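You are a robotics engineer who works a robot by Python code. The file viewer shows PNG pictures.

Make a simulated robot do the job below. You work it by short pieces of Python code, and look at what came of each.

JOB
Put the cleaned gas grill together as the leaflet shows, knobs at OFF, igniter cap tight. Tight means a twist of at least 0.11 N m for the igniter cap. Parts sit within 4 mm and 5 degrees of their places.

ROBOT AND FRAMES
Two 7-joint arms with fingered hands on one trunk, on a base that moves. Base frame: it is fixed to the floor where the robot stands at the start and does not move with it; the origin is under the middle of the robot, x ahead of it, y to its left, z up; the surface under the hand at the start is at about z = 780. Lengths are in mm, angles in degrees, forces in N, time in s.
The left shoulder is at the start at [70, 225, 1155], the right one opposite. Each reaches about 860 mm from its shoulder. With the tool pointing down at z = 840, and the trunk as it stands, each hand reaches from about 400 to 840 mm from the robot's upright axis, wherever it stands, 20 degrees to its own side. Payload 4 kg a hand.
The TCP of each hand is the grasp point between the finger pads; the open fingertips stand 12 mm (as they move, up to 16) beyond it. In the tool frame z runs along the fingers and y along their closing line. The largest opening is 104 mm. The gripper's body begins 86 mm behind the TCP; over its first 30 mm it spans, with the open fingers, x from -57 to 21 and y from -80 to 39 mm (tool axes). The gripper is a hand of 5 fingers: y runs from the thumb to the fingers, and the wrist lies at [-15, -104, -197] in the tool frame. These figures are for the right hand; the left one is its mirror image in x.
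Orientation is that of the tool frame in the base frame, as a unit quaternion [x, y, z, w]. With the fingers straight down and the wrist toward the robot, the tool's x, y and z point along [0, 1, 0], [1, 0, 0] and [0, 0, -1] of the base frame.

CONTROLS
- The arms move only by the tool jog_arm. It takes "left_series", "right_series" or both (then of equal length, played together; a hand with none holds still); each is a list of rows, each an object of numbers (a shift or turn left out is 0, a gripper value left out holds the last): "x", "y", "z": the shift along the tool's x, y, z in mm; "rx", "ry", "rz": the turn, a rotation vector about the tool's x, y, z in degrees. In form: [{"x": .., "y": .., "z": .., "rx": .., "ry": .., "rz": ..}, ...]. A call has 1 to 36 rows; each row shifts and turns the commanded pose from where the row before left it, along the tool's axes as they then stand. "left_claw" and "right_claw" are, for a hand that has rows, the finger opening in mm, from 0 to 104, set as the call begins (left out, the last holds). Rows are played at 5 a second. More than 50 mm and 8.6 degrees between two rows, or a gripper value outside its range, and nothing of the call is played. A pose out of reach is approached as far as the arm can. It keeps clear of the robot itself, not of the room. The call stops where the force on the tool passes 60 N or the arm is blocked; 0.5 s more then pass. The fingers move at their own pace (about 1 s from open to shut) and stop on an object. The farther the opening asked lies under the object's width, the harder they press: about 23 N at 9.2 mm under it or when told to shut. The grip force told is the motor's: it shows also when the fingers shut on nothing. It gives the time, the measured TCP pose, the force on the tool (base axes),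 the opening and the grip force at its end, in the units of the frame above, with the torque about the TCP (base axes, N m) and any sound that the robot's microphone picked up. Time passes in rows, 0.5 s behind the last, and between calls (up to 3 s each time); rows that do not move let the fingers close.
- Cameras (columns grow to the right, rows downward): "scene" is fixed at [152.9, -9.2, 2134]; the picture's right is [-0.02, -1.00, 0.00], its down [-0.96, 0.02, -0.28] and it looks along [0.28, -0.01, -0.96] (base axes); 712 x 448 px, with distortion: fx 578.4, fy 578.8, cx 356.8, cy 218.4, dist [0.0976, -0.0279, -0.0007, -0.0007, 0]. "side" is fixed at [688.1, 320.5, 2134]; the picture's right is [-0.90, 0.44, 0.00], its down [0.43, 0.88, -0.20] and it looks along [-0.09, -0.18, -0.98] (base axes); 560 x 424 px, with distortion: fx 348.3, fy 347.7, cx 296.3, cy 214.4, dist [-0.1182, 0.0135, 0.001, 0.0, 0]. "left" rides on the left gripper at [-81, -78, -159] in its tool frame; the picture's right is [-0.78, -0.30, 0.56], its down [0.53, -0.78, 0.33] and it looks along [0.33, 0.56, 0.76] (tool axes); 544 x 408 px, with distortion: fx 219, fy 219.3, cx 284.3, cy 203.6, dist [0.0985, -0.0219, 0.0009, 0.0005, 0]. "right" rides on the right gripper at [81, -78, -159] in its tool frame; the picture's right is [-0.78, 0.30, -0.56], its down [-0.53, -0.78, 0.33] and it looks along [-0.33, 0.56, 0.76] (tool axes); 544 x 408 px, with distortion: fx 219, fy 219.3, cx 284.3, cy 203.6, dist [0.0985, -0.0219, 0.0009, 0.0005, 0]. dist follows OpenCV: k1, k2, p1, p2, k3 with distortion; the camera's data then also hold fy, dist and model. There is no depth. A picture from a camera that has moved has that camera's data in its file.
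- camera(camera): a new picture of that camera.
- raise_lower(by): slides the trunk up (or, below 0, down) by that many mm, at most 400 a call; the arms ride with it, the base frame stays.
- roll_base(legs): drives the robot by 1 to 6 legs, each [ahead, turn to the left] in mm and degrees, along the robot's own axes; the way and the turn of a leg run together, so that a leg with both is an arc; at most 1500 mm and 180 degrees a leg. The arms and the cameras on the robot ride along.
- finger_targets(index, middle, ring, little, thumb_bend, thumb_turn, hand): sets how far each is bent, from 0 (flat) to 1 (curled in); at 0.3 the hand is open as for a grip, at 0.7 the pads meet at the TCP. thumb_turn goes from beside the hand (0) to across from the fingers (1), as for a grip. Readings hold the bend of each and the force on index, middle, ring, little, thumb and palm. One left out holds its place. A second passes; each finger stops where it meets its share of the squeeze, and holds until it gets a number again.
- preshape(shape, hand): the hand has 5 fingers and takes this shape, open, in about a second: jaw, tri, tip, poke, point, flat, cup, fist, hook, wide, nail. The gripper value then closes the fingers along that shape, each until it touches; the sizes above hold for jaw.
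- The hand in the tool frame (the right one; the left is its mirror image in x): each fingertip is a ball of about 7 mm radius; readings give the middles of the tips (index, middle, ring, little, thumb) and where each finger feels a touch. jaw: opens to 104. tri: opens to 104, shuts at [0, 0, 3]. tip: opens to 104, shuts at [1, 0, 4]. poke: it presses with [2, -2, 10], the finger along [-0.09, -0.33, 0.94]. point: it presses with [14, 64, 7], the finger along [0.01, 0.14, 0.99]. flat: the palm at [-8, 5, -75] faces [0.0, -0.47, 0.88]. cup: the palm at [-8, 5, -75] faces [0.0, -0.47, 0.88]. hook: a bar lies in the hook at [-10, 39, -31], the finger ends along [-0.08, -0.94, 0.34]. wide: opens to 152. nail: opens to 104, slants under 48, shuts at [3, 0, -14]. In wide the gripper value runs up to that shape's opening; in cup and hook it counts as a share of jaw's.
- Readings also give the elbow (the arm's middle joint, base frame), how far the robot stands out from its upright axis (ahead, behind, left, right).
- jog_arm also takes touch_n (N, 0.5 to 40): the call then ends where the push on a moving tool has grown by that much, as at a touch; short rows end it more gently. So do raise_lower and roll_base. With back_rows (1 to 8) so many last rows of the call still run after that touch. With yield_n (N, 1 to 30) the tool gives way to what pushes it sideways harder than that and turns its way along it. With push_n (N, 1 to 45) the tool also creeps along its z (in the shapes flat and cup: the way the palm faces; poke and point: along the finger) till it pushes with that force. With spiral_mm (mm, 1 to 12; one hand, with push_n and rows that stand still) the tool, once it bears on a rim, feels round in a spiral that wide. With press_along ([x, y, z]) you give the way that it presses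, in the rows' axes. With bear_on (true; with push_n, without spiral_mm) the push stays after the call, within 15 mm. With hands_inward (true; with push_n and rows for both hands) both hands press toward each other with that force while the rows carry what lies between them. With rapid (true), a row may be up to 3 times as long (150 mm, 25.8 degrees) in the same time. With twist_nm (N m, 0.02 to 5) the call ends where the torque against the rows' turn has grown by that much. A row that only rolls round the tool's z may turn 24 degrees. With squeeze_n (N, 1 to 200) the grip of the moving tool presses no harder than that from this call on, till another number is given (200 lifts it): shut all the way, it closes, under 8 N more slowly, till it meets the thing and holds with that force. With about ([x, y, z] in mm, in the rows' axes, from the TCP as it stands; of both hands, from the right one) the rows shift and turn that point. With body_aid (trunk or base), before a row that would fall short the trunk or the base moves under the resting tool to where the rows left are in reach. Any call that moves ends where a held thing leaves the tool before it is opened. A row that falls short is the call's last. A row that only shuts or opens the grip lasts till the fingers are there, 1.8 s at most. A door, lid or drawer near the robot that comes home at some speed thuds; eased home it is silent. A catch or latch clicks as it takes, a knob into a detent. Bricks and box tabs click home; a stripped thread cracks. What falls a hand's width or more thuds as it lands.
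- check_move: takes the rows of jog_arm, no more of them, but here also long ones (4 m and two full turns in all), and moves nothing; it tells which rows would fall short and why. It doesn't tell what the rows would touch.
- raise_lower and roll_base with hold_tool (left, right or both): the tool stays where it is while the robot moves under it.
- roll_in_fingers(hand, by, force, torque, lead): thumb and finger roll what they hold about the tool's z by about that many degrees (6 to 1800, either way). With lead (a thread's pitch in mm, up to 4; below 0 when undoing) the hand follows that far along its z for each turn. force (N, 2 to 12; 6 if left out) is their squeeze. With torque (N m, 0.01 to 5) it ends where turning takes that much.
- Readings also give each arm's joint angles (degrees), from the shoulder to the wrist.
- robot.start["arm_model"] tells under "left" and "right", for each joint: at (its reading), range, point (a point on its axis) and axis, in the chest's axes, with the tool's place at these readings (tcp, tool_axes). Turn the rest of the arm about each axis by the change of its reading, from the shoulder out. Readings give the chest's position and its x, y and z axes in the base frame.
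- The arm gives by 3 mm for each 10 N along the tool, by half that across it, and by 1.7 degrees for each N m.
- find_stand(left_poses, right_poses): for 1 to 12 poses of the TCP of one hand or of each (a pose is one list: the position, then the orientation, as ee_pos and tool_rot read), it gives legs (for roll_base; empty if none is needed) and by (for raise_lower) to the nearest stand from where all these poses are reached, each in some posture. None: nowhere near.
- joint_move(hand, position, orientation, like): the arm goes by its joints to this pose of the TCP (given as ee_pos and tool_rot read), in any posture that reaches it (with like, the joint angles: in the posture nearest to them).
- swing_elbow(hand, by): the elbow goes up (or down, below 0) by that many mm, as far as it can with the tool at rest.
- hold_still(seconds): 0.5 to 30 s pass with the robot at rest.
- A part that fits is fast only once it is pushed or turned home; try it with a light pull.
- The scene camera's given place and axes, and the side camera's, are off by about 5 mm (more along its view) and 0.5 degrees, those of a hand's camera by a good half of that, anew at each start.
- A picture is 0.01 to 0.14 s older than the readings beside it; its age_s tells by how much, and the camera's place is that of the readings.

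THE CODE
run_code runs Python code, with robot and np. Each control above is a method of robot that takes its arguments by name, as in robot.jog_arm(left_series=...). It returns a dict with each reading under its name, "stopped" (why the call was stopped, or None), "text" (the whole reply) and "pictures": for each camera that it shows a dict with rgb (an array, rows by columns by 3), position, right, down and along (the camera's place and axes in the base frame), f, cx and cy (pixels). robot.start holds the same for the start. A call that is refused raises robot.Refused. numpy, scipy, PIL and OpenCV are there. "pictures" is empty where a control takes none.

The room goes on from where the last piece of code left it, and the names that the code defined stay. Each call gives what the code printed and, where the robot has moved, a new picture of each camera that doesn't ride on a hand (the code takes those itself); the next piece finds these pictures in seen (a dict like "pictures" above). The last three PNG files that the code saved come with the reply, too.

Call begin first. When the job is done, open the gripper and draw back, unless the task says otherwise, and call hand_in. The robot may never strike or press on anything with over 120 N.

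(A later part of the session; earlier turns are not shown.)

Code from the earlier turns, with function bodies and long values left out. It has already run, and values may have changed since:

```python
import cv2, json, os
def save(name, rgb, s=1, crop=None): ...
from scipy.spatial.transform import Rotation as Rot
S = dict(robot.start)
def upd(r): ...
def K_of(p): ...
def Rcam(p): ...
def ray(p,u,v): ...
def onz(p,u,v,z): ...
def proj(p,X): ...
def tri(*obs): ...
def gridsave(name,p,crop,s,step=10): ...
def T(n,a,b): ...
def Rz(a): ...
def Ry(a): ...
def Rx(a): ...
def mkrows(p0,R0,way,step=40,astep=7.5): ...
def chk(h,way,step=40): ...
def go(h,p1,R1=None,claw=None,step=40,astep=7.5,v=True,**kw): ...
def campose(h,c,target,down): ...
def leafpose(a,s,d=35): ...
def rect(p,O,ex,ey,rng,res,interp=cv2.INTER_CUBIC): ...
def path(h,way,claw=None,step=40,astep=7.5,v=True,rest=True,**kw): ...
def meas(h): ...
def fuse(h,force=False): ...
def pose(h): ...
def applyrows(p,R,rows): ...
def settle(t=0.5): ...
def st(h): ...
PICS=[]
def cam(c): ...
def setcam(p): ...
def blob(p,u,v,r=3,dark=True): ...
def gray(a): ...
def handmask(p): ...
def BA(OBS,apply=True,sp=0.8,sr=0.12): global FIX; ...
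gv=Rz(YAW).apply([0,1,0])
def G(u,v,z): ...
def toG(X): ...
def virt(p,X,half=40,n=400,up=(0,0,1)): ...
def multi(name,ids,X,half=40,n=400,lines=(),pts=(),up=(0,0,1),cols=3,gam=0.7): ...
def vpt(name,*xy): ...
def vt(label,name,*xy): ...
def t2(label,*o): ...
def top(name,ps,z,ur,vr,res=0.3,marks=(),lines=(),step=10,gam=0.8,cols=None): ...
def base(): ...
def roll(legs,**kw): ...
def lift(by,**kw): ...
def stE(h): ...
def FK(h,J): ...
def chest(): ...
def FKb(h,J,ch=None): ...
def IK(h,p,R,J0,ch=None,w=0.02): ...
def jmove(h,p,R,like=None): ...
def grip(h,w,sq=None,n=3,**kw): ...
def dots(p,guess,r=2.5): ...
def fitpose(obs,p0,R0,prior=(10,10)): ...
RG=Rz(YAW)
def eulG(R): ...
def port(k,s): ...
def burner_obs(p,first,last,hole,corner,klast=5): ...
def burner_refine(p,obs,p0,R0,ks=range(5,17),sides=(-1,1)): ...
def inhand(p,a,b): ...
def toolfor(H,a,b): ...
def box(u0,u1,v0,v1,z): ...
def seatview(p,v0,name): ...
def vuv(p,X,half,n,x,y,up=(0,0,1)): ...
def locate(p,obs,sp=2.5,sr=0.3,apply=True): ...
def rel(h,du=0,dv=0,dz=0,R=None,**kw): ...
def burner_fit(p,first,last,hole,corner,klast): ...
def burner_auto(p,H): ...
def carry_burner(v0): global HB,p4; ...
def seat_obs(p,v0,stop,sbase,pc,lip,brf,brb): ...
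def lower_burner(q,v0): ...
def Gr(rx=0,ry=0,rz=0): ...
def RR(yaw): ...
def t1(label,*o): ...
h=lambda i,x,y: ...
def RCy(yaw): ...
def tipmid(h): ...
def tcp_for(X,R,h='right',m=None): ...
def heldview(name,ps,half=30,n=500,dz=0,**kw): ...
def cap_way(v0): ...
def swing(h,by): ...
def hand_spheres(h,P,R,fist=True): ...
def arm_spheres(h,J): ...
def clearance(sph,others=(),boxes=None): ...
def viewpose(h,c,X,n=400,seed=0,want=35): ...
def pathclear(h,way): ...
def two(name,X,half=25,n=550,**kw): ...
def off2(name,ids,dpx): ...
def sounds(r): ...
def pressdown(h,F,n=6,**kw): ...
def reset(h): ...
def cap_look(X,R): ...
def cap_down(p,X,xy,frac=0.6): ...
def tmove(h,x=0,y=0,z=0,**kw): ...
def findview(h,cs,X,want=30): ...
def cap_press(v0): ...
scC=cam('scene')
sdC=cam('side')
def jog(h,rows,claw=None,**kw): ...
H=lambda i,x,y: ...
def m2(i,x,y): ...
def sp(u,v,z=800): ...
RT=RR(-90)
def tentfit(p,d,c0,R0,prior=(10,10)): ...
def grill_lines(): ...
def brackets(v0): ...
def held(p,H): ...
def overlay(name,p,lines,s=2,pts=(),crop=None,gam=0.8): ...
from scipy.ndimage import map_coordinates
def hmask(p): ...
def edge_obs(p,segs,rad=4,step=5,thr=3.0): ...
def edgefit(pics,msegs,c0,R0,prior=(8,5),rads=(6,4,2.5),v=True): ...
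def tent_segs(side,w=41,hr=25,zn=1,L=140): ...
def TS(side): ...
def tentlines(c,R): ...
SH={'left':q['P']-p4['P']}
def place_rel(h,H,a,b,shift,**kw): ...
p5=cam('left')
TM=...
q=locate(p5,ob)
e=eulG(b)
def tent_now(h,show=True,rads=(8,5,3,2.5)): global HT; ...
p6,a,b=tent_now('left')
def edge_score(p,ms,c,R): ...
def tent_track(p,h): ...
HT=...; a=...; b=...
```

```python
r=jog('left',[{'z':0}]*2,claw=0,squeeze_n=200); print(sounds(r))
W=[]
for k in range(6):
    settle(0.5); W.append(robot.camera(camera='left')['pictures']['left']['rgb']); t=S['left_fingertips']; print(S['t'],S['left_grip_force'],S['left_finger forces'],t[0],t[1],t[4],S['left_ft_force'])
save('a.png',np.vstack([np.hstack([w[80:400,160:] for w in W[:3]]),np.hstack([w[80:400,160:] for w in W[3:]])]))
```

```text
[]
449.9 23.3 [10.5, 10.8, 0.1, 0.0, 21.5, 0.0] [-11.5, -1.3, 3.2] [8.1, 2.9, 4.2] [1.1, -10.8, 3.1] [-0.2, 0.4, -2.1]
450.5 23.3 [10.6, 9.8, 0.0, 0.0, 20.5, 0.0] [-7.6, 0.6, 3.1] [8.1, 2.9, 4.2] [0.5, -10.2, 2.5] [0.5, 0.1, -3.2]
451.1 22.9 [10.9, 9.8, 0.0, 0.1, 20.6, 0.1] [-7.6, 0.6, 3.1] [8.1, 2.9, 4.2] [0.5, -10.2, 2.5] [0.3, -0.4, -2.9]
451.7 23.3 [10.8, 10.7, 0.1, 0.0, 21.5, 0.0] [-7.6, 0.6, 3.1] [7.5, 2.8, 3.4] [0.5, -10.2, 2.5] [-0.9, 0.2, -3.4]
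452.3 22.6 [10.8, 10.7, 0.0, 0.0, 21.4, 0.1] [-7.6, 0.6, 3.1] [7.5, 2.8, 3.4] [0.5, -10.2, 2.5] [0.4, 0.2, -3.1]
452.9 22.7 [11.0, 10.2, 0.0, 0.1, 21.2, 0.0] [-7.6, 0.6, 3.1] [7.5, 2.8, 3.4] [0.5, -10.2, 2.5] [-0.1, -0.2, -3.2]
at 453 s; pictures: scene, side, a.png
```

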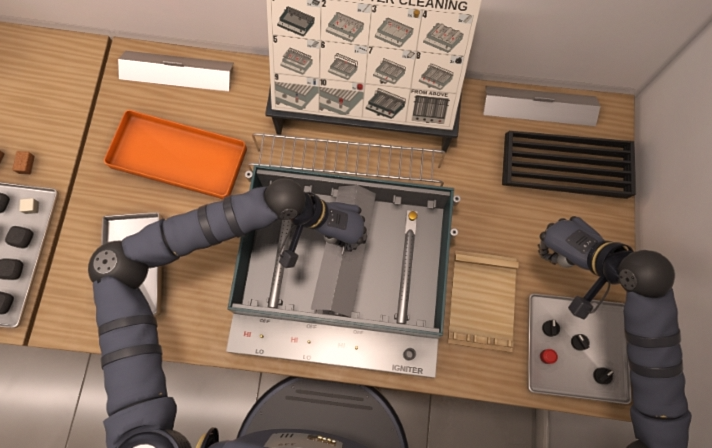

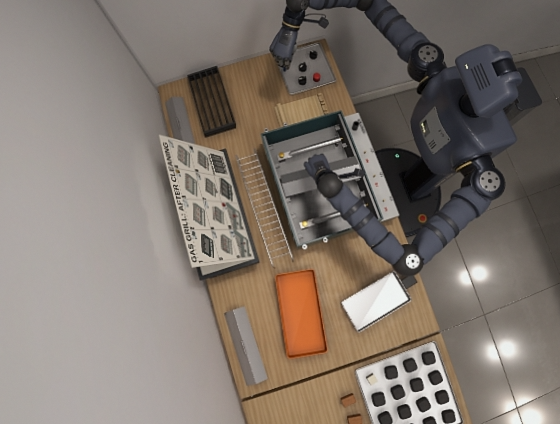

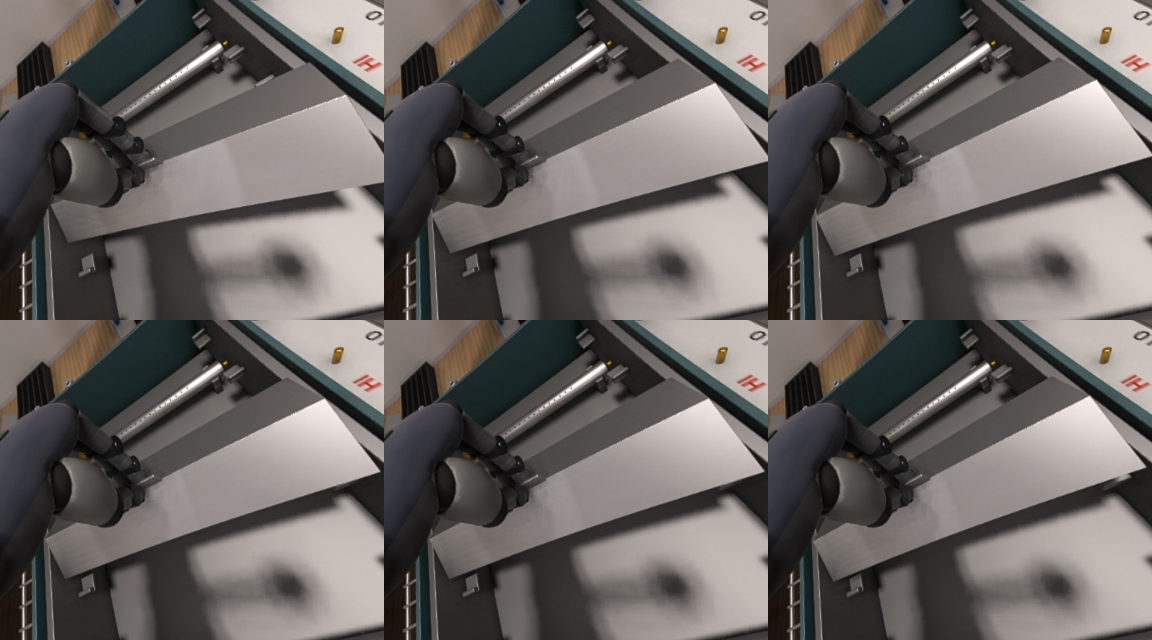

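```python
settle(2)
p=cam('left')
a,b=tentfit(p,dict(RF=(2*(1057-768+160),2*(377-320+80)),MF=(2*(1089-768+160),2*(396-320+80)),LF=(2*(1145-768+160),2*(468-320+80)),LB=(2*(834-768+160),2*(580-320+80)),MB=(2*(815-768+160),2*(540-320+80))),G(-2,0,935),RG*Ry(4)*Rz(-5)); HT=inhand(p,a,b)
p6,a,b=tent_now('left'); settle(1); p6,a,b=tent_now('left')
```

```text
tent [ -1.75  -0.49 933.14] [ 1.51  5.63 -4.69] rms 2.13 [0.42 0.36 0.8  0.8  0.41 0.2 ]
fit [  4.62   8.94 951.67] [ 4.15 13.1  -4.07] n 91 med 0.64 sd [0.26 0.21 0.33 0.3  0.17 0.14] {0: (26, 0.2), 1: (3, 1.5), 2: (9, 0.2), 3: (19, 0.2), 4: (4, 1.3), 5: (21, 0.1), 6: (9, 0.3)}
{'RF': [-132.3, -23.5, 981.8], 'LF': [-125.0, 59.2, 987.6], 'LB': [147.0, 39.9, 924.2], 'RB': [139.7, -42.9, 918.3], 'MB': [149.3, -3.9, 947.5]}
fit [  4.09   9.81 950.6 ] [ 3.89 13.24 -3.77] n 104 med 0.33 sd [0.22 0.17 0.32 0.28 0.17 0.11] {0: (29, 0.2), 1: (3, -0.1), 2: (9, 0.2), 3: (20, -0.0), 4: (14, -0.2), 5: (20, 0.1), 6: (9, 0.1)}
{'RF': [-132.5, -23.4, 981.2], 'LF': [-125.8, 59.4, 986.7], 'LB': [146.2, 41.5, 922.6], 'RB': [139.4, -41.4, 917.1], 'MB': [148.9, -2.2, 946.1]}
at 459 s; pictures: scene, side, a.png
```

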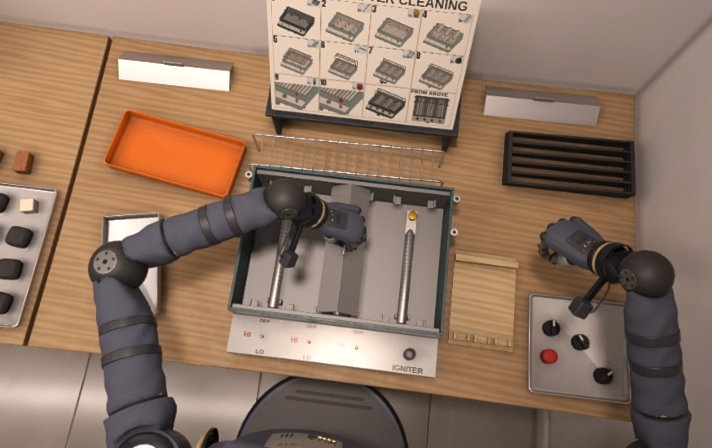

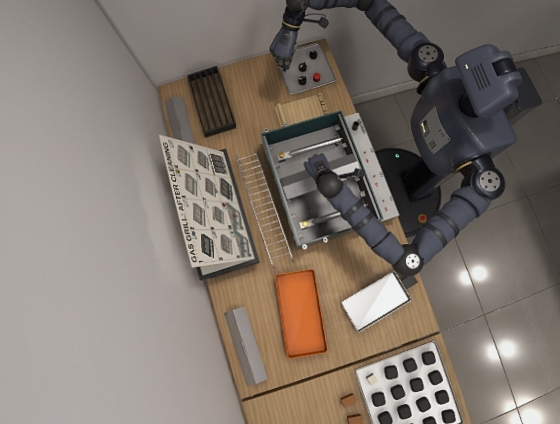

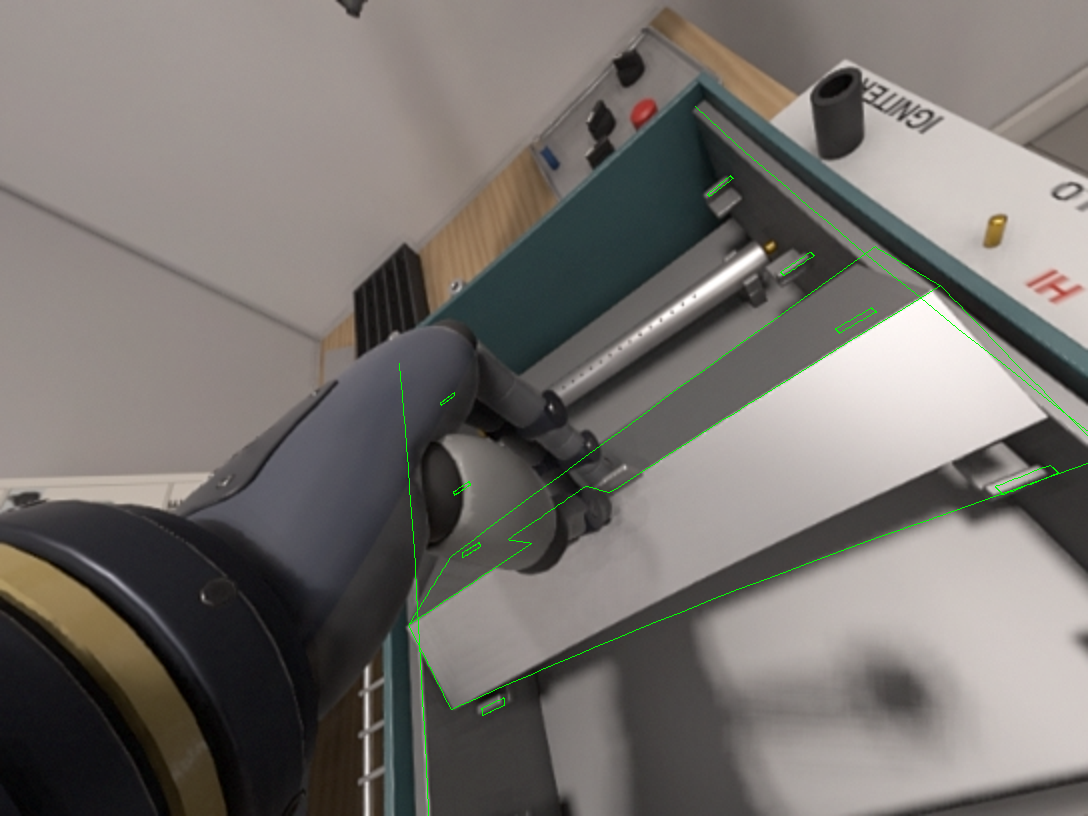

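```python
def fproj(p,X,Rc=None):
    Xc=(X-p['position'])@(Rcam(p) if Rc is None else Rc); x=Xc[...,0]/Xc[...,2];y=Xc[...,1]/Xc[...,2];r2=x*x+y*y;k1,k2,p1,p2,k3=p['dist'];g=1+k1*r2+k2*r2*r2
    return np.stack([(x*g+2*p1*x*y+p2*(r2+2*x*x))*p['f']+p['cx'],(y*g+p1*(r2+2*y*y)+2*p2*x*y)*p['fy']+p['cy']],-1),(r2<2.6)&(Xc[...,2]>0)
def gridsearch(p,ms,cands,sig=1.3,cap=8,step=8):
    ms=np.array(ms,float); pts=[];dirs=[]
    for a,b in ms:
        n=max(4,int(np.linalg.norm(b-a)/step)); t=(np.arange(n)+.5)/n; pts.append(a+(b-a)*t[:,None]); dirs.append(np.tile((b-a)/np.linalg.norm(b-a),(n,1)))
    pts=np.concatenate(pts);dirs=np.concatenate(dirs)
    g=cv2.GaussianBlur(np.sqrt(np.asarray(p['rgb']).astype(np.float32).mean(2)/255)*255,(0,0),sig); gy,gx=np.gradient(g); M=hmask(p); gx*=M;gy*=M
    C=np.array([c for c,R in cands]); Rm=np.array([R.as_matrix() if not isinstance(R,np.ndarray) else R for c,R in cands])
    X=np.einsum('kij,nj->kni',Rm,pts)+C[:,None]; D=np.einsum('kij,nj->kni',Rm,dirs); Rc=Rcam(p)
    q,ok=fproj(p,X,Rc); q2,_=fproj(p,X+D,Rc); d=q2-q; d/=np.linalg.norm(d,axis=-1,keepdims=True)
    GX=map_coordinates(gx,[q[...,1],q[...,0]],order=1); GY=map_coordinates(gy,[q[...,1],q[...,0]],order=1)
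    s=(np.minimum(np.clip(abs(-GX*d[...,1]+GY*d[...,0])-abs(GX*d[...,0]+GY*d[...,1]),0,None),cap)*ok).sum(1); return s
PIV={'left':np.array([-1.5,-3.5,3.2]),'right':np.array([1.5,-3.5,3.2])}
def tent_now(h,show=True,Rn=None):
    global HT
    p=cam(h); ms=TS(1 if h=='left' else -1); piv=p['P']+p['R'].apply(PIV[h]); Rn=p['R']*(RR(-90 if h=='left' else 90).inv()*RG)
    E=np.array([[rx,ry,rz] for rx in (-6,-3,0,3,6) for ry in np.arange(-12,13,2) for rz in np.arange(-14,14.1,1)]); Rs=(Rn*Rot.from_euler('xyz',E,degrees=True)).as_matrix()
    cands=[(piv-M@np.array([du,0,35]),M) for M in Rs for du in (-3,0,3)]; s=gridsearch(p,ms,cands); best=None
    for j in np.argsort(-s)[:4]:
        c,R=edgefit(p,ms,cands[j][0],Rot.from_matrix(cands[j][1]),prior=(3,3),rads=(4,3),v=False); sc=gridsearch(p,ms,[(c,R)],sig=0.8)[0]
        if best is None or sc>best[0]: best=(sc,c,R)
    a,b=edgefit(p,ms,best[1],best[2],prior=(3,3),rads=(2.5,)); HT=inhand(p,a,b); print('   pivot',p['R'].inv().apply(a+b.apply([0,0,35])-p['P']),{k:np.round(toG(a+SH[h]+b.apply(TM[k])),1).tolist() for k in ('RF','LF','LB','RB','MB')})
    if show: overlay('a.png',p,tentlines(a,b)+[[x-SH[h] for x in L] for L in grill_lines()[2:]+brackets(0.4)+brackets(141)+brackets(-140.1)])
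    return p,a+SH[h],b
p6,a,b=tent_now('left'); settle(1); p6,a,b=tent_now('left')
```

```text
fit [ -0.63   0.12 935.21] [0.33 4.45 0.74] n 138 med 0.05 sd [0.17 0.09 0.23 0.23 0.15 0.07] {0: (56, -0.0), 1: (9, 0.0), 2: (9, -0.0), 3: (22, 0.0), 4: (11, 0.2), 5: (22, 0.0), 6: (9, -0.1)}
   pivot [ 1.39 -3.8   4.09] {'RF': [-137.1, -44.0, 947.1], 'LF': [-138.1, 39.3, 947.6], 'LB': [141.0, 42.9, 925.9], 'RB': [142.1, -40.4, 925.4], 'MB': [143.6, 1.1, 952.6]}
fit [ -1.07   0.24 935.18] [ 0.11  5.43 -1.98] n 135 med 0.04 sd [0.16 0.09 0.23 0.23 0.14 0.07] {0: (56, -0.0), 1: (9, 0.1), 2: (9, -0.0), 3: (21, 0.0), 4: (10, 0.1), 5: (22, 0.0), 6: (8, -0.0)}
   pivot [ 1.54 -3.91  4.17] {'RF': [-139.2, -37.3, 949.6], 'LF': [-136.3, 46.0, 949.8], 'LB': [142.3, 36.4, 923.3], 'RB': [139.4, -46.9, 923.2], 'MB': [143.4, -5.4, 950.1]}
at 463 s; pictures: scene, side, a.png
```

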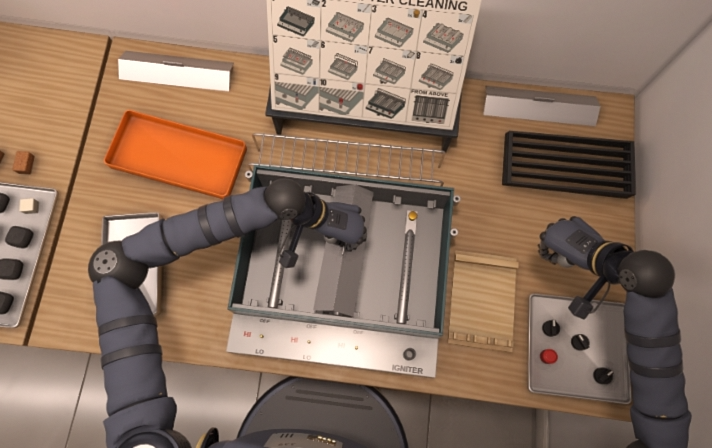

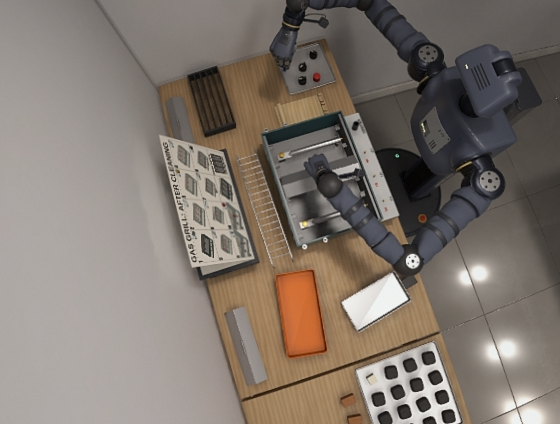

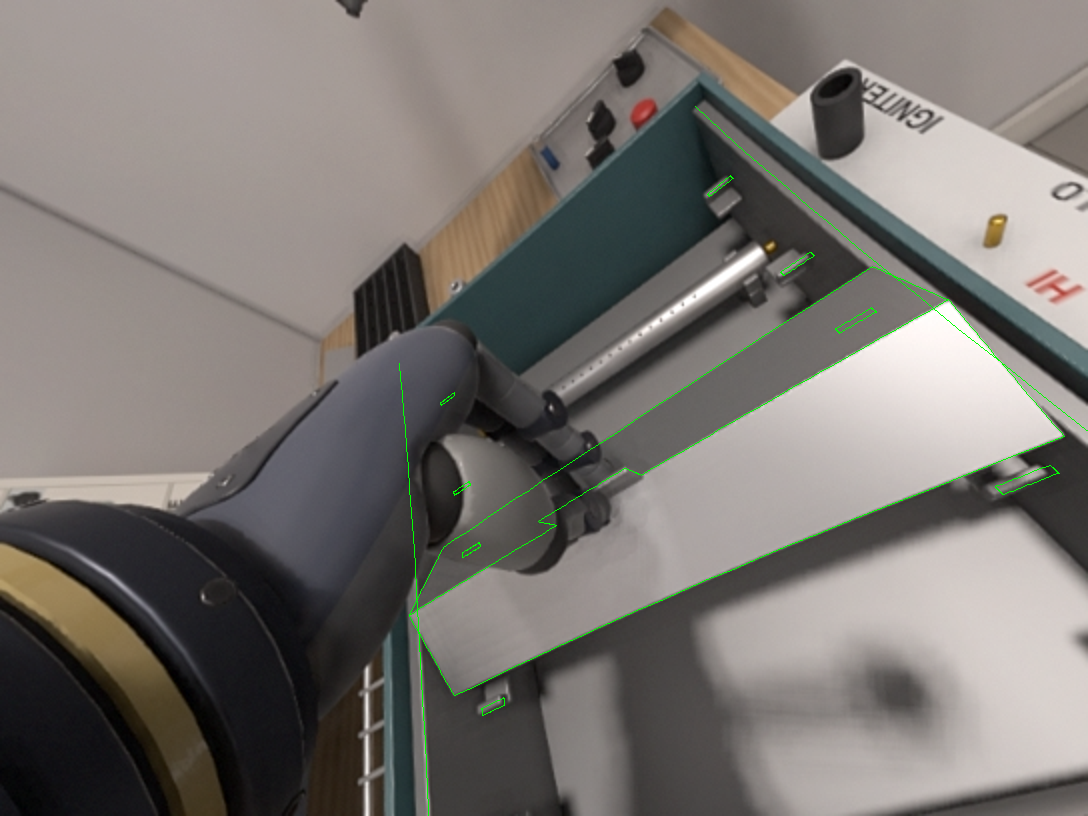

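```python
def tent_to(h,u,v,z,pitch=0,yawgain=1,**kw):
    P,R=pose(h); b=R*HT[1]; e=eulG(b); H=HT
    return place_rel(h,H,G(u,v,z),RG*Rot.from_euler('xyz',[0,pitch,e[2]*(1-yawgain)],degrees=True),SH[h],**kw)
tent_to('left',0.0,0.4,927,pitch=2.5,yawgain=0.3,step=3,astep=1,touch_n=2.5)
p6,a,b=tent_now('left'); settle(1); p6,a,b=tent_now('left')
```

```text
left t=466.6 est=[435.75   0.26 965.88] d=[-0.65 -0.66 -0.08] q=[0.998, -0.064, 0.011, 0.016] F=[1.0, 0.0, -3.6] T=[-0.05, 0.01, -0.03] gap=0.1 gf=23.2 ff=[11.9, 9.2, 0.0, 0.0, 21.1, 0.1] elb=[363.4, 403.8, 1127.7] J=[84.6, 29.1, -81.7, 96.9, 100.6, -60.0, -25.6]
fit [ -2.85   0.82 926.74] [-0.05  2.78 -1.61] n 135 med 0.05 sd [0.15 0.09 0.23 0.22 0.14 0.06] {0: (56, 0.0), 1: (9, -0.1), 2: (9, 0.1), 3: (22, 0.0), 4: (9, 0.1), 5: (21, 0.0), 6: (9, -0.1)}
   pivot [ 1.56 -3.87  4.09] {'RF': [-141.2, -37.6, 934.9], 'LF': [-138.9, 45.7, 934.8], 'LB': [140.7, 37.8, 921.2], 'RB': [138.3, -45.4, 921.3], 'MB': [140.8, -3.8, 948.2]}
fit [ -3.05   0.66 926.68] [-0.47  2.65 -1.95] n 134 med 0.07 sd [0.16 0.09 0.23 0.23 0.14 0.06] {0: (56, 0.0), 1: (9, -0.1), 2: (9, 0.0), 3: (21, 0.0), 4: (9, 0.1), 5: (21, -0.0), 6: (9, 0.1)}
   pivot [ 1.29 -3.97  4.13] {'RF': [-141.6, -36.9, 934.8], 'LF': [-138.8, 46.4, 934.1], 'LB': [140.7, 36.8, 921.2], 'RB': [137.9, -46.4, 921.9], 'MB': [140.5, -4.6, 948.5]}
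at 469 s; pictures: scene, side, a.png
```

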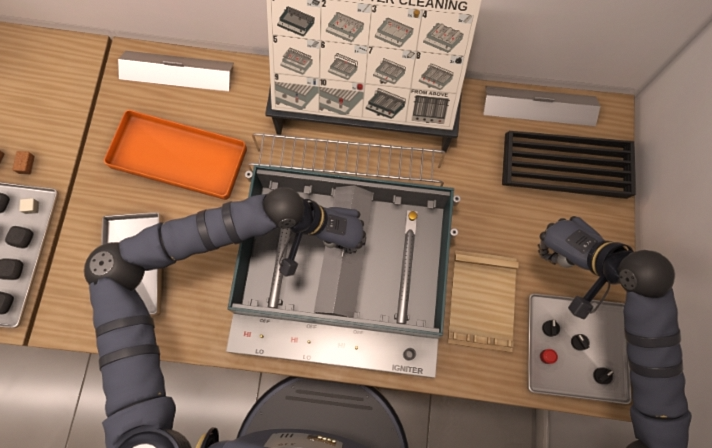

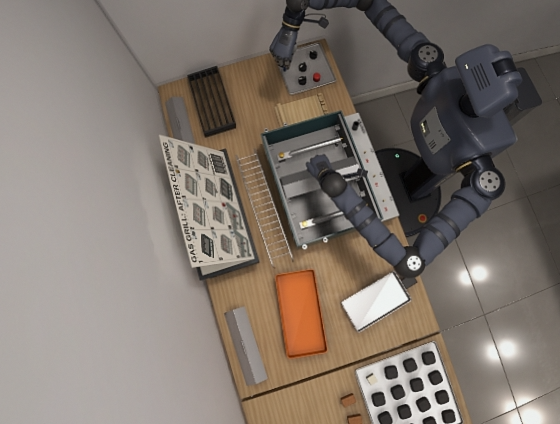

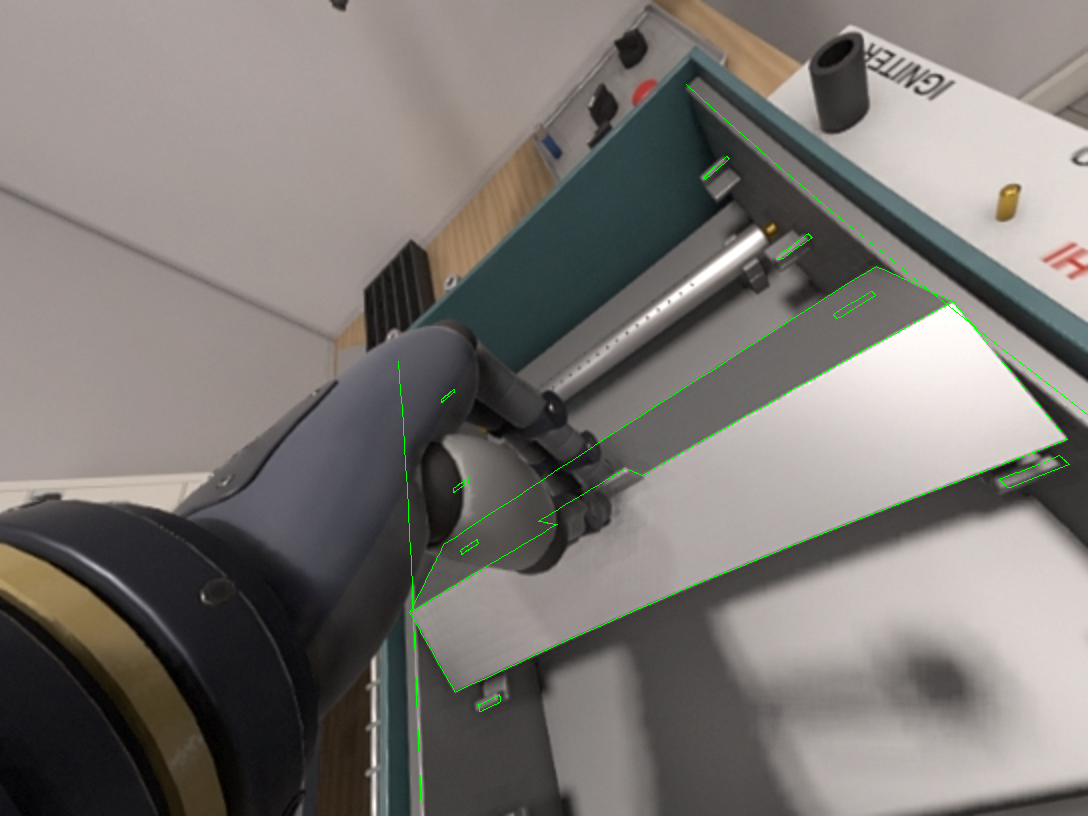

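```python
tent_to('left',0.5,0.4,908,pitch=0.3,yawgain=0.9,step=3,astep=0.5,touch_n=2.5)
p6,a,b=tent_now('left')
```

```text
left t=473.0 est=[435.01   0.41 946.53] d=[-0.91 -0.11 -0.83] q=[0.998, -0.049, 0.034, 0.016] F=[0.8, 0.5, -2.8] T=[-0.01, 0.01, 0.03] gap=0.1 gf=23.0 ff=[12.7, 9.0, 0.0, 0.0, 21.7, 0.1] elb=[358.6, 410.3, 1121.6] J=[83.3, 30.1, -83.5, 99.9, 94.7, -56.4, -22.1]
fit [ -3.05   0.92 907.3 ] [-0.05  0.84 -0.11] n 134 med 0.04 sd [0.13 0.09 0.23 0.22 0.14 0.06] {0: (56, -0.0), 1: (9, -0.0), 2: (9, -0.0), 3: (21, -0.0), 4: (9, 0.0), 5: (21, -0.0), 6: (9, -0.0)}
   pivot [ 0.86 -3.92  4.19] {'RF': [-140.6, -41.2, 910.7], 'LF': [-140.4, 42.1, 910.6], 'LB': [139.6, 41.6, 906.5], 'RB': [139.4, -41.7, 906.6], 'MB': [139.9, -0.0, 933.6]}
at 473 s; pictures: scene, side, a.png
```

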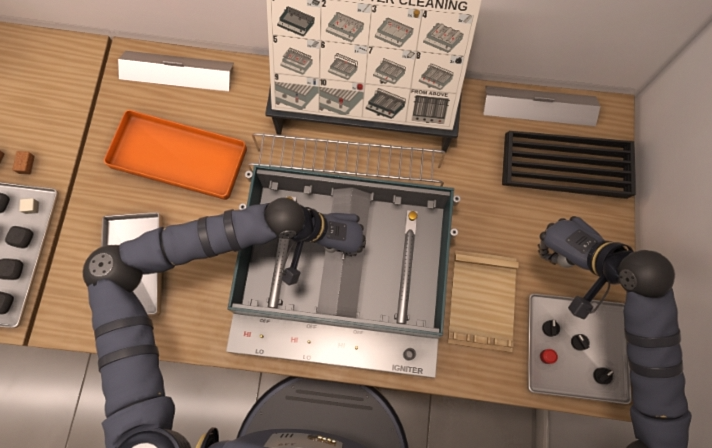

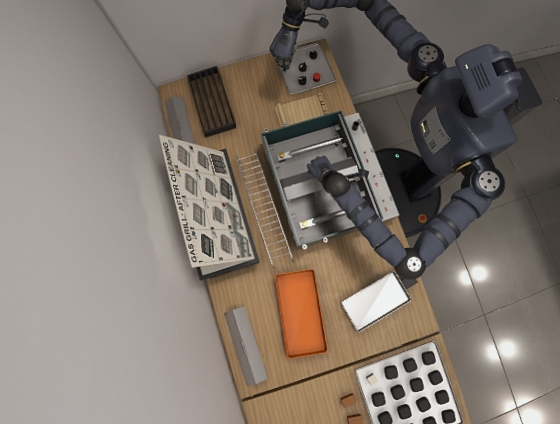

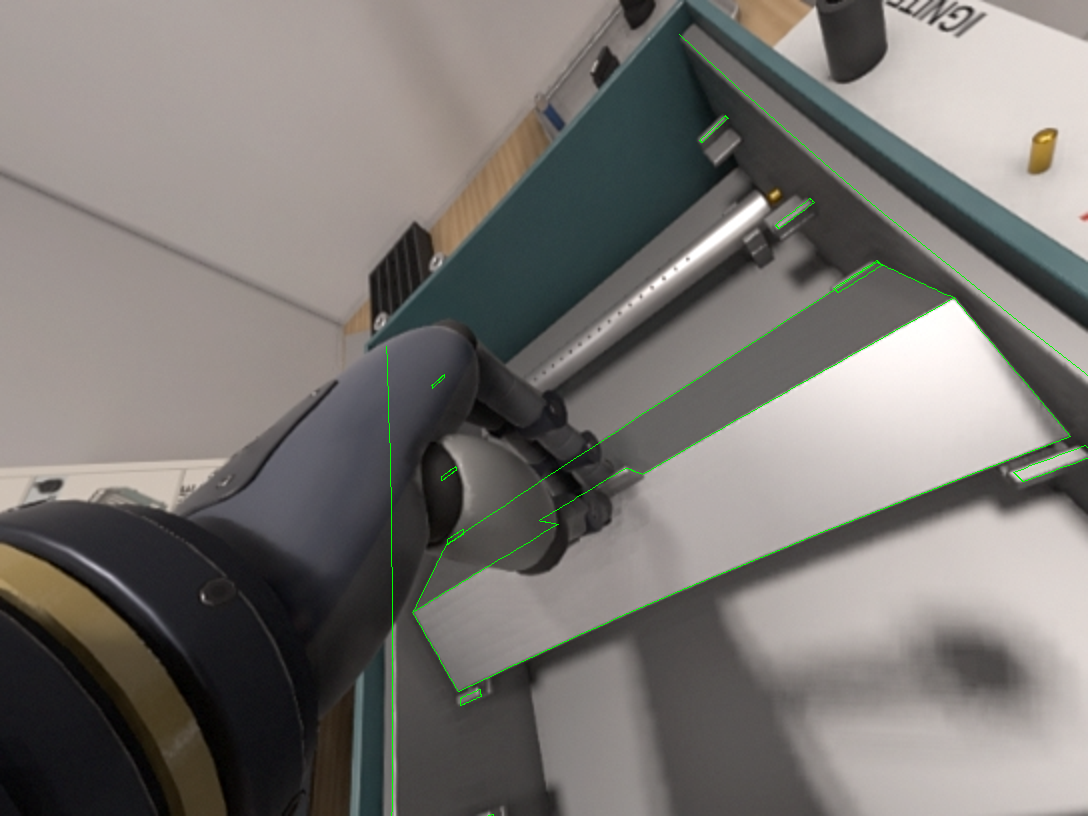

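```python
r=rel('left',0.7,0,-15,step=2,touch_n=5)
p6,a,b=tent_now('left')
```

```text
left t=477.5 est=[435.61   0.27 931.86] d=[-0.31 -0.17  1.04] q=[0.998, -0.048, 0.035, 0.016] F=[0.5, -1.5, 3.4] T=[0.02, -0.02, -0.02] gap=0.1 gf=22.5 ff=[12.8, 9.8, 0.1, 0.0, 20.9, 0.0] elb=[357.9, 407.9, 1114.0] J=[82.0, 30.1, -84.0, 99.6, 93.6, -55.5, -22.7]
fit [ -2.04   1.   893.  ] [ 0.2   0.21 -0.39] n 134 med 0.03 sd [0.14 0.09 0.23 0.22 0.13 0.06] {0: (56, 0.0), 1: (9, 0.0), 2: (9, -0.1), 3: (22, 0.0), 4: (9, 0.1), 5: (21, -0.0), 6: (8, -0.1)}
   pivot [ 0.89 -3.9   3.83] {'RF': [-139.8, -40.4, 894.7], 'LF': [-139.2, 42.9, 895.0], 'LB': [140.8, 41.0, 894.0], 'RB': [140.2, -42.3, 893.7], 'MB': [140.6, -0.7, 920.8]}
at 478 s; pictures: scene, side, a.png
```

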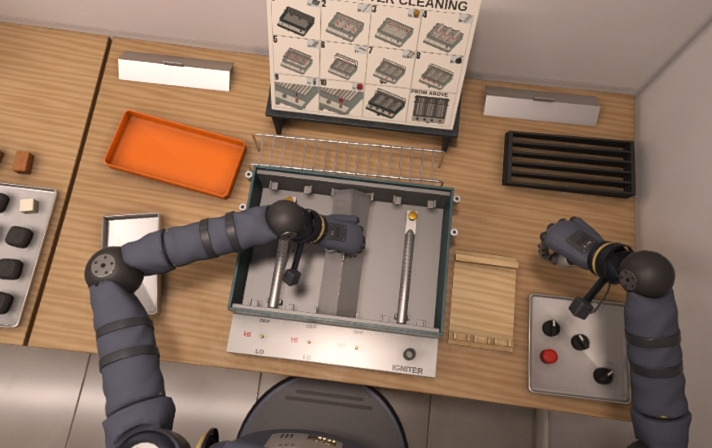

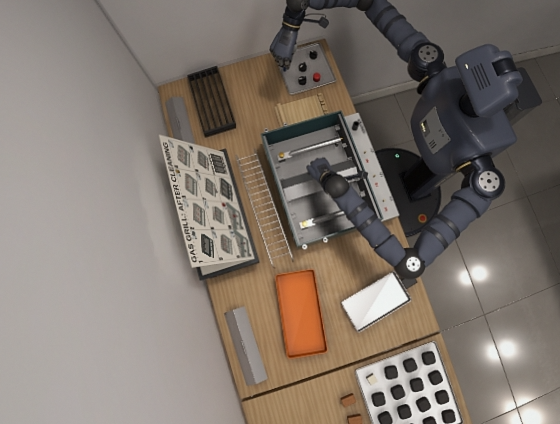

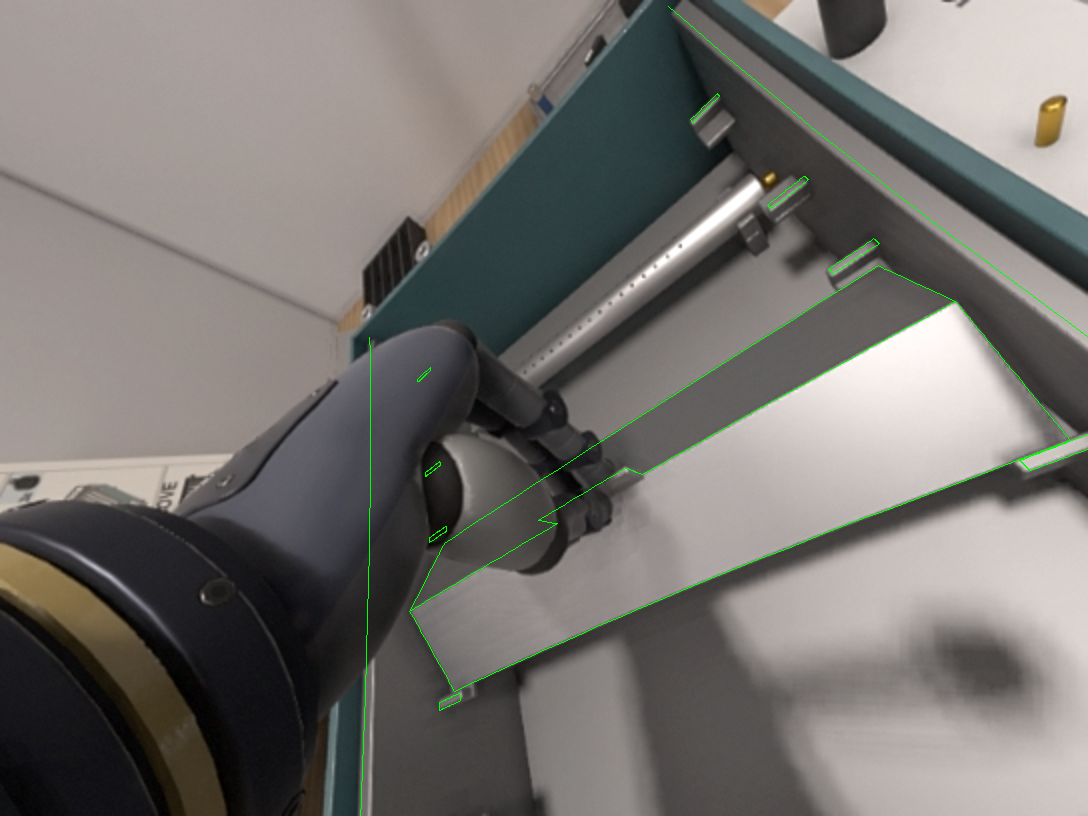

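```python
grip('left',24)
rel('left',0,0,50,step=12,v=False)
p=cam('left'); a,b=edgefit(p,TS(1),G(-2,1,893),RG)
path('left',[(G(0,150,1060),RT),(G(-60,420,1060),RR(-100))]); p=cam('left'); save('a.png',p['rgb'],2); pbody=p
for k in (sdC,): gridsave('b.png',k,(360,0,560,260),4)
```

```text
left t=482.6 est=[435.61   0.27 931.86] d=[-0.21 -0.27  1.14] q=[0.998, -0.048, 0.033, 0.015] F=[0.5, 1.0, 0.1] T=[0.01, 0.0, -0.01] gap=24.3 gf=0.1 ff=[0.1, 0.1, 0.0, 0.1, 0.1, 0.0] elb=[357.9, 407.9, 1114.0] J=[82.0, 30.0, -84.0, 99.5, 93.7, -55.6, -22.7]
   tips [[-8.3, 19.6, 4.2], [9.5, 19.0, 4.2], [25.1, -7.0, -55.3], [36.9, -8.2, -62.4], [0.0, -21.3, 3.0]]
fit [ -3.25   2.23 895.24] [ 0.32  0.23 -0.4 ] n 133 med 0.04 sd [0.15 0.1  0.32 0.26 0.19 0.07] {0: (55, 0.0), 1: (8, 0.0), 2: (9, -0.0), 3: (22, -0.0), 4: (8, 0.1), 5: (22, -0.0), 6: (9, -0.0)}
left t=488.3 est=[ 437.14  429.06 1058.77] d=[-0.24  1.74 -1.07] q=[0.988, -0.154, -0.003, 0.002] F=[0.3, -0.6, 0.1] T=[-0.02, 0.02, -0.01] gap=24.3 gf=0.1 ff=[0.0, 0.0, 0.0, 0.1, 0.0, 0.1] elb=[197.9, 594.6, 1154.4] J=[83.1, 74.0, -63.7, 84.7, 125.1, -105.5, -77.9]
at 488 s; pictures: scene, side, a.png, b.png
```

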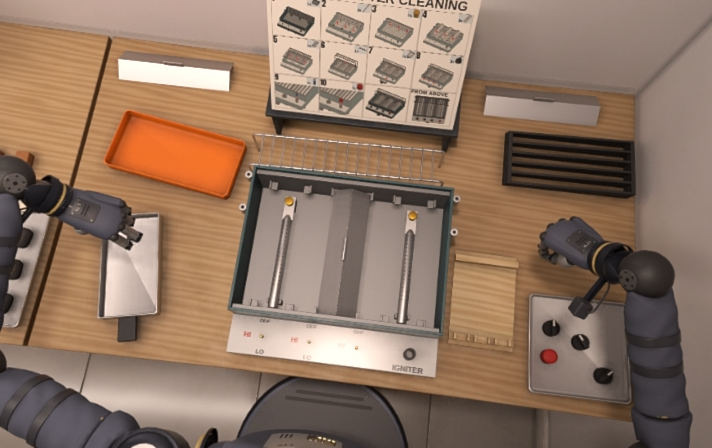

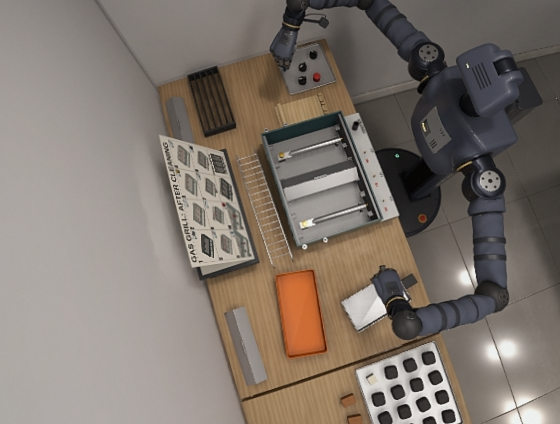

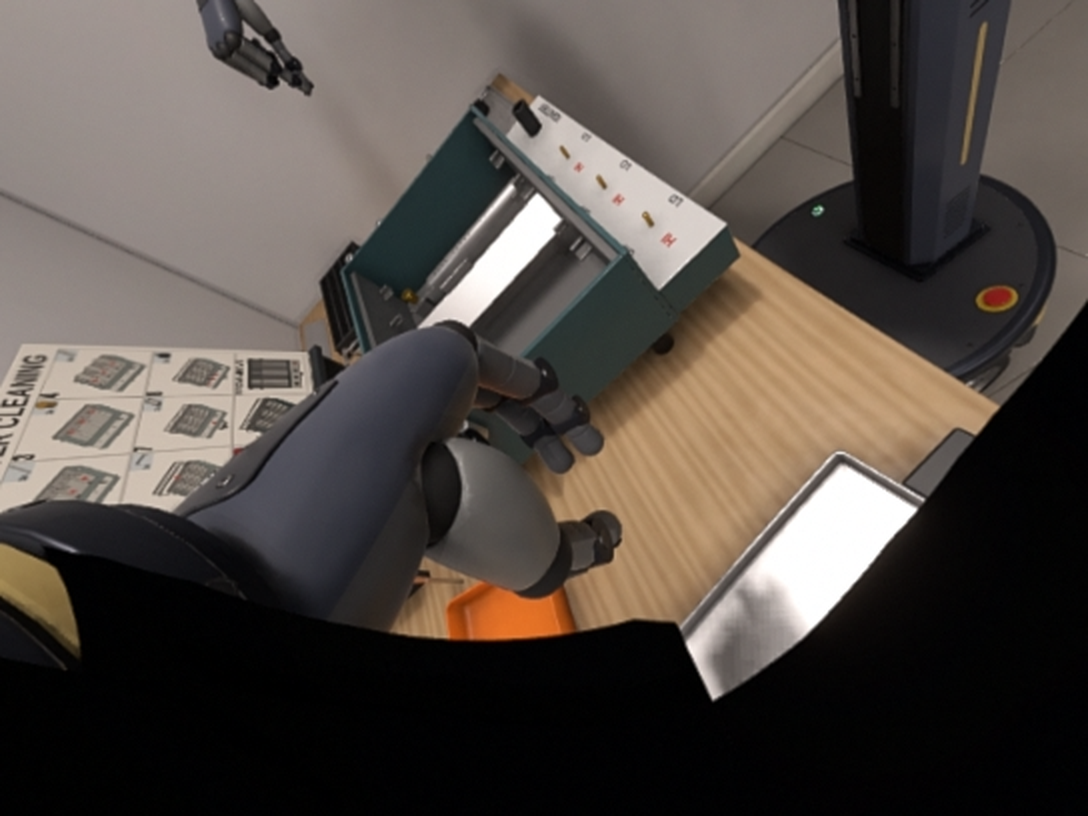

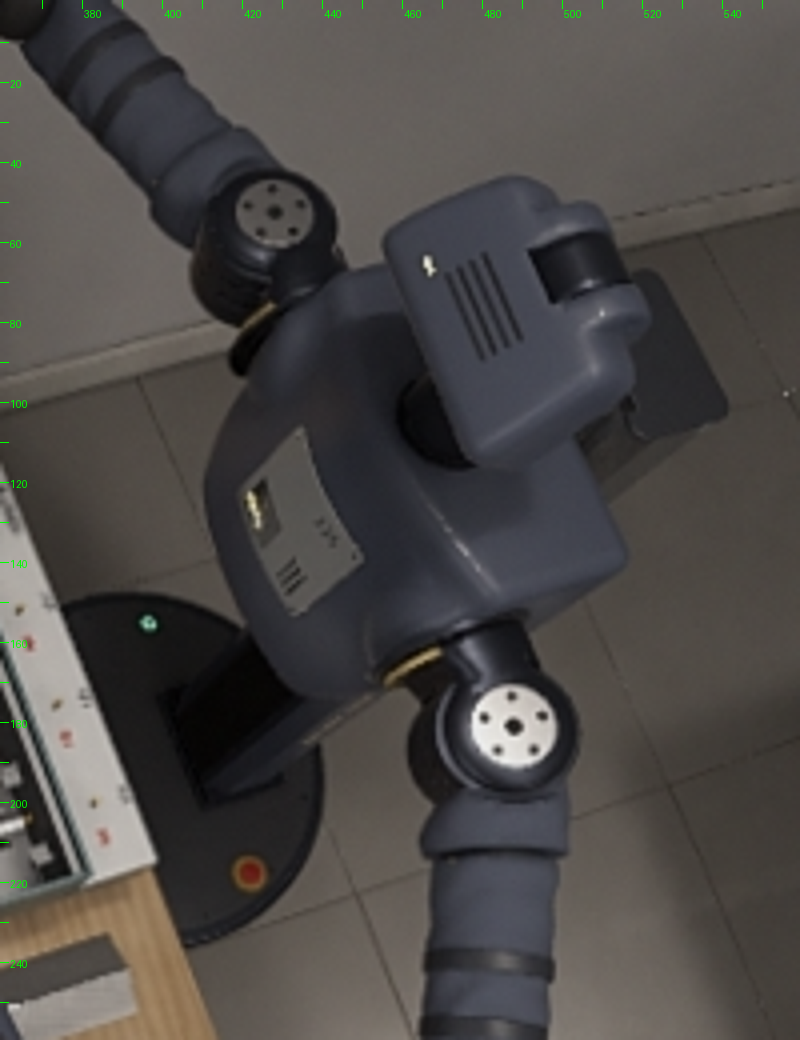

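```python
go('left',G(-20,330,1080),RR(-50))
for xy in [(1022,5),(1040,45),(1060,62),(1085,66)]:
    o,d=ray(PICS[42],*m2(0,*xy)); print([toG(o+d*((v-toG(o)[1])/(d@gv))).round().tolist() for v in (130,17,-100)])
top('a.png',[scC,sdC],800,(420,570),(270,620),0.35,cols=1)
top('b.png',[scC,sdC],800,(270,570),(-690,-260),0.45,cols=1)
```

```text
left t=492.8 est=[ 465.32  332.57 1079.78] d=[ 0.58  0.13 -0.18] q=[0.961, 0.277, 0.0, -0.001] F=[0.4, -0.3, -0.3] T=[0.02, 0.01, -0.01] gap=24.3 gf=0.1 ff=[0.0, 0.1, 0.1, 0.0, 0.0, 0.0] elb=[194.9, 600.4, 1156.4] J=[85.2, 75.4, -62.4, 107.1, 106.4, -76.7, -16.3]
[[-198.0, 130.0, 1099.0], [-288.0, 17.0, 1072.0], [-381.0, -100.0, 1045.0]]
[[-196.0, 130.0, 1081.0], [-285.0, 17.0, 1046.0], [-378.0, -100.0, 1011.0]]
[[-199.0, 130.0, 1069.0], [-289.0, 17.0, 1030.0], [-383.0, -100.0, 989.0]]
[[-205.0, 130.0, 1061.0], [-298.0, 17.0, 1017.0], [-394.0, -100.0, 972.0]]
at 493 s; pictures: scene, side, a.png, b.png
```

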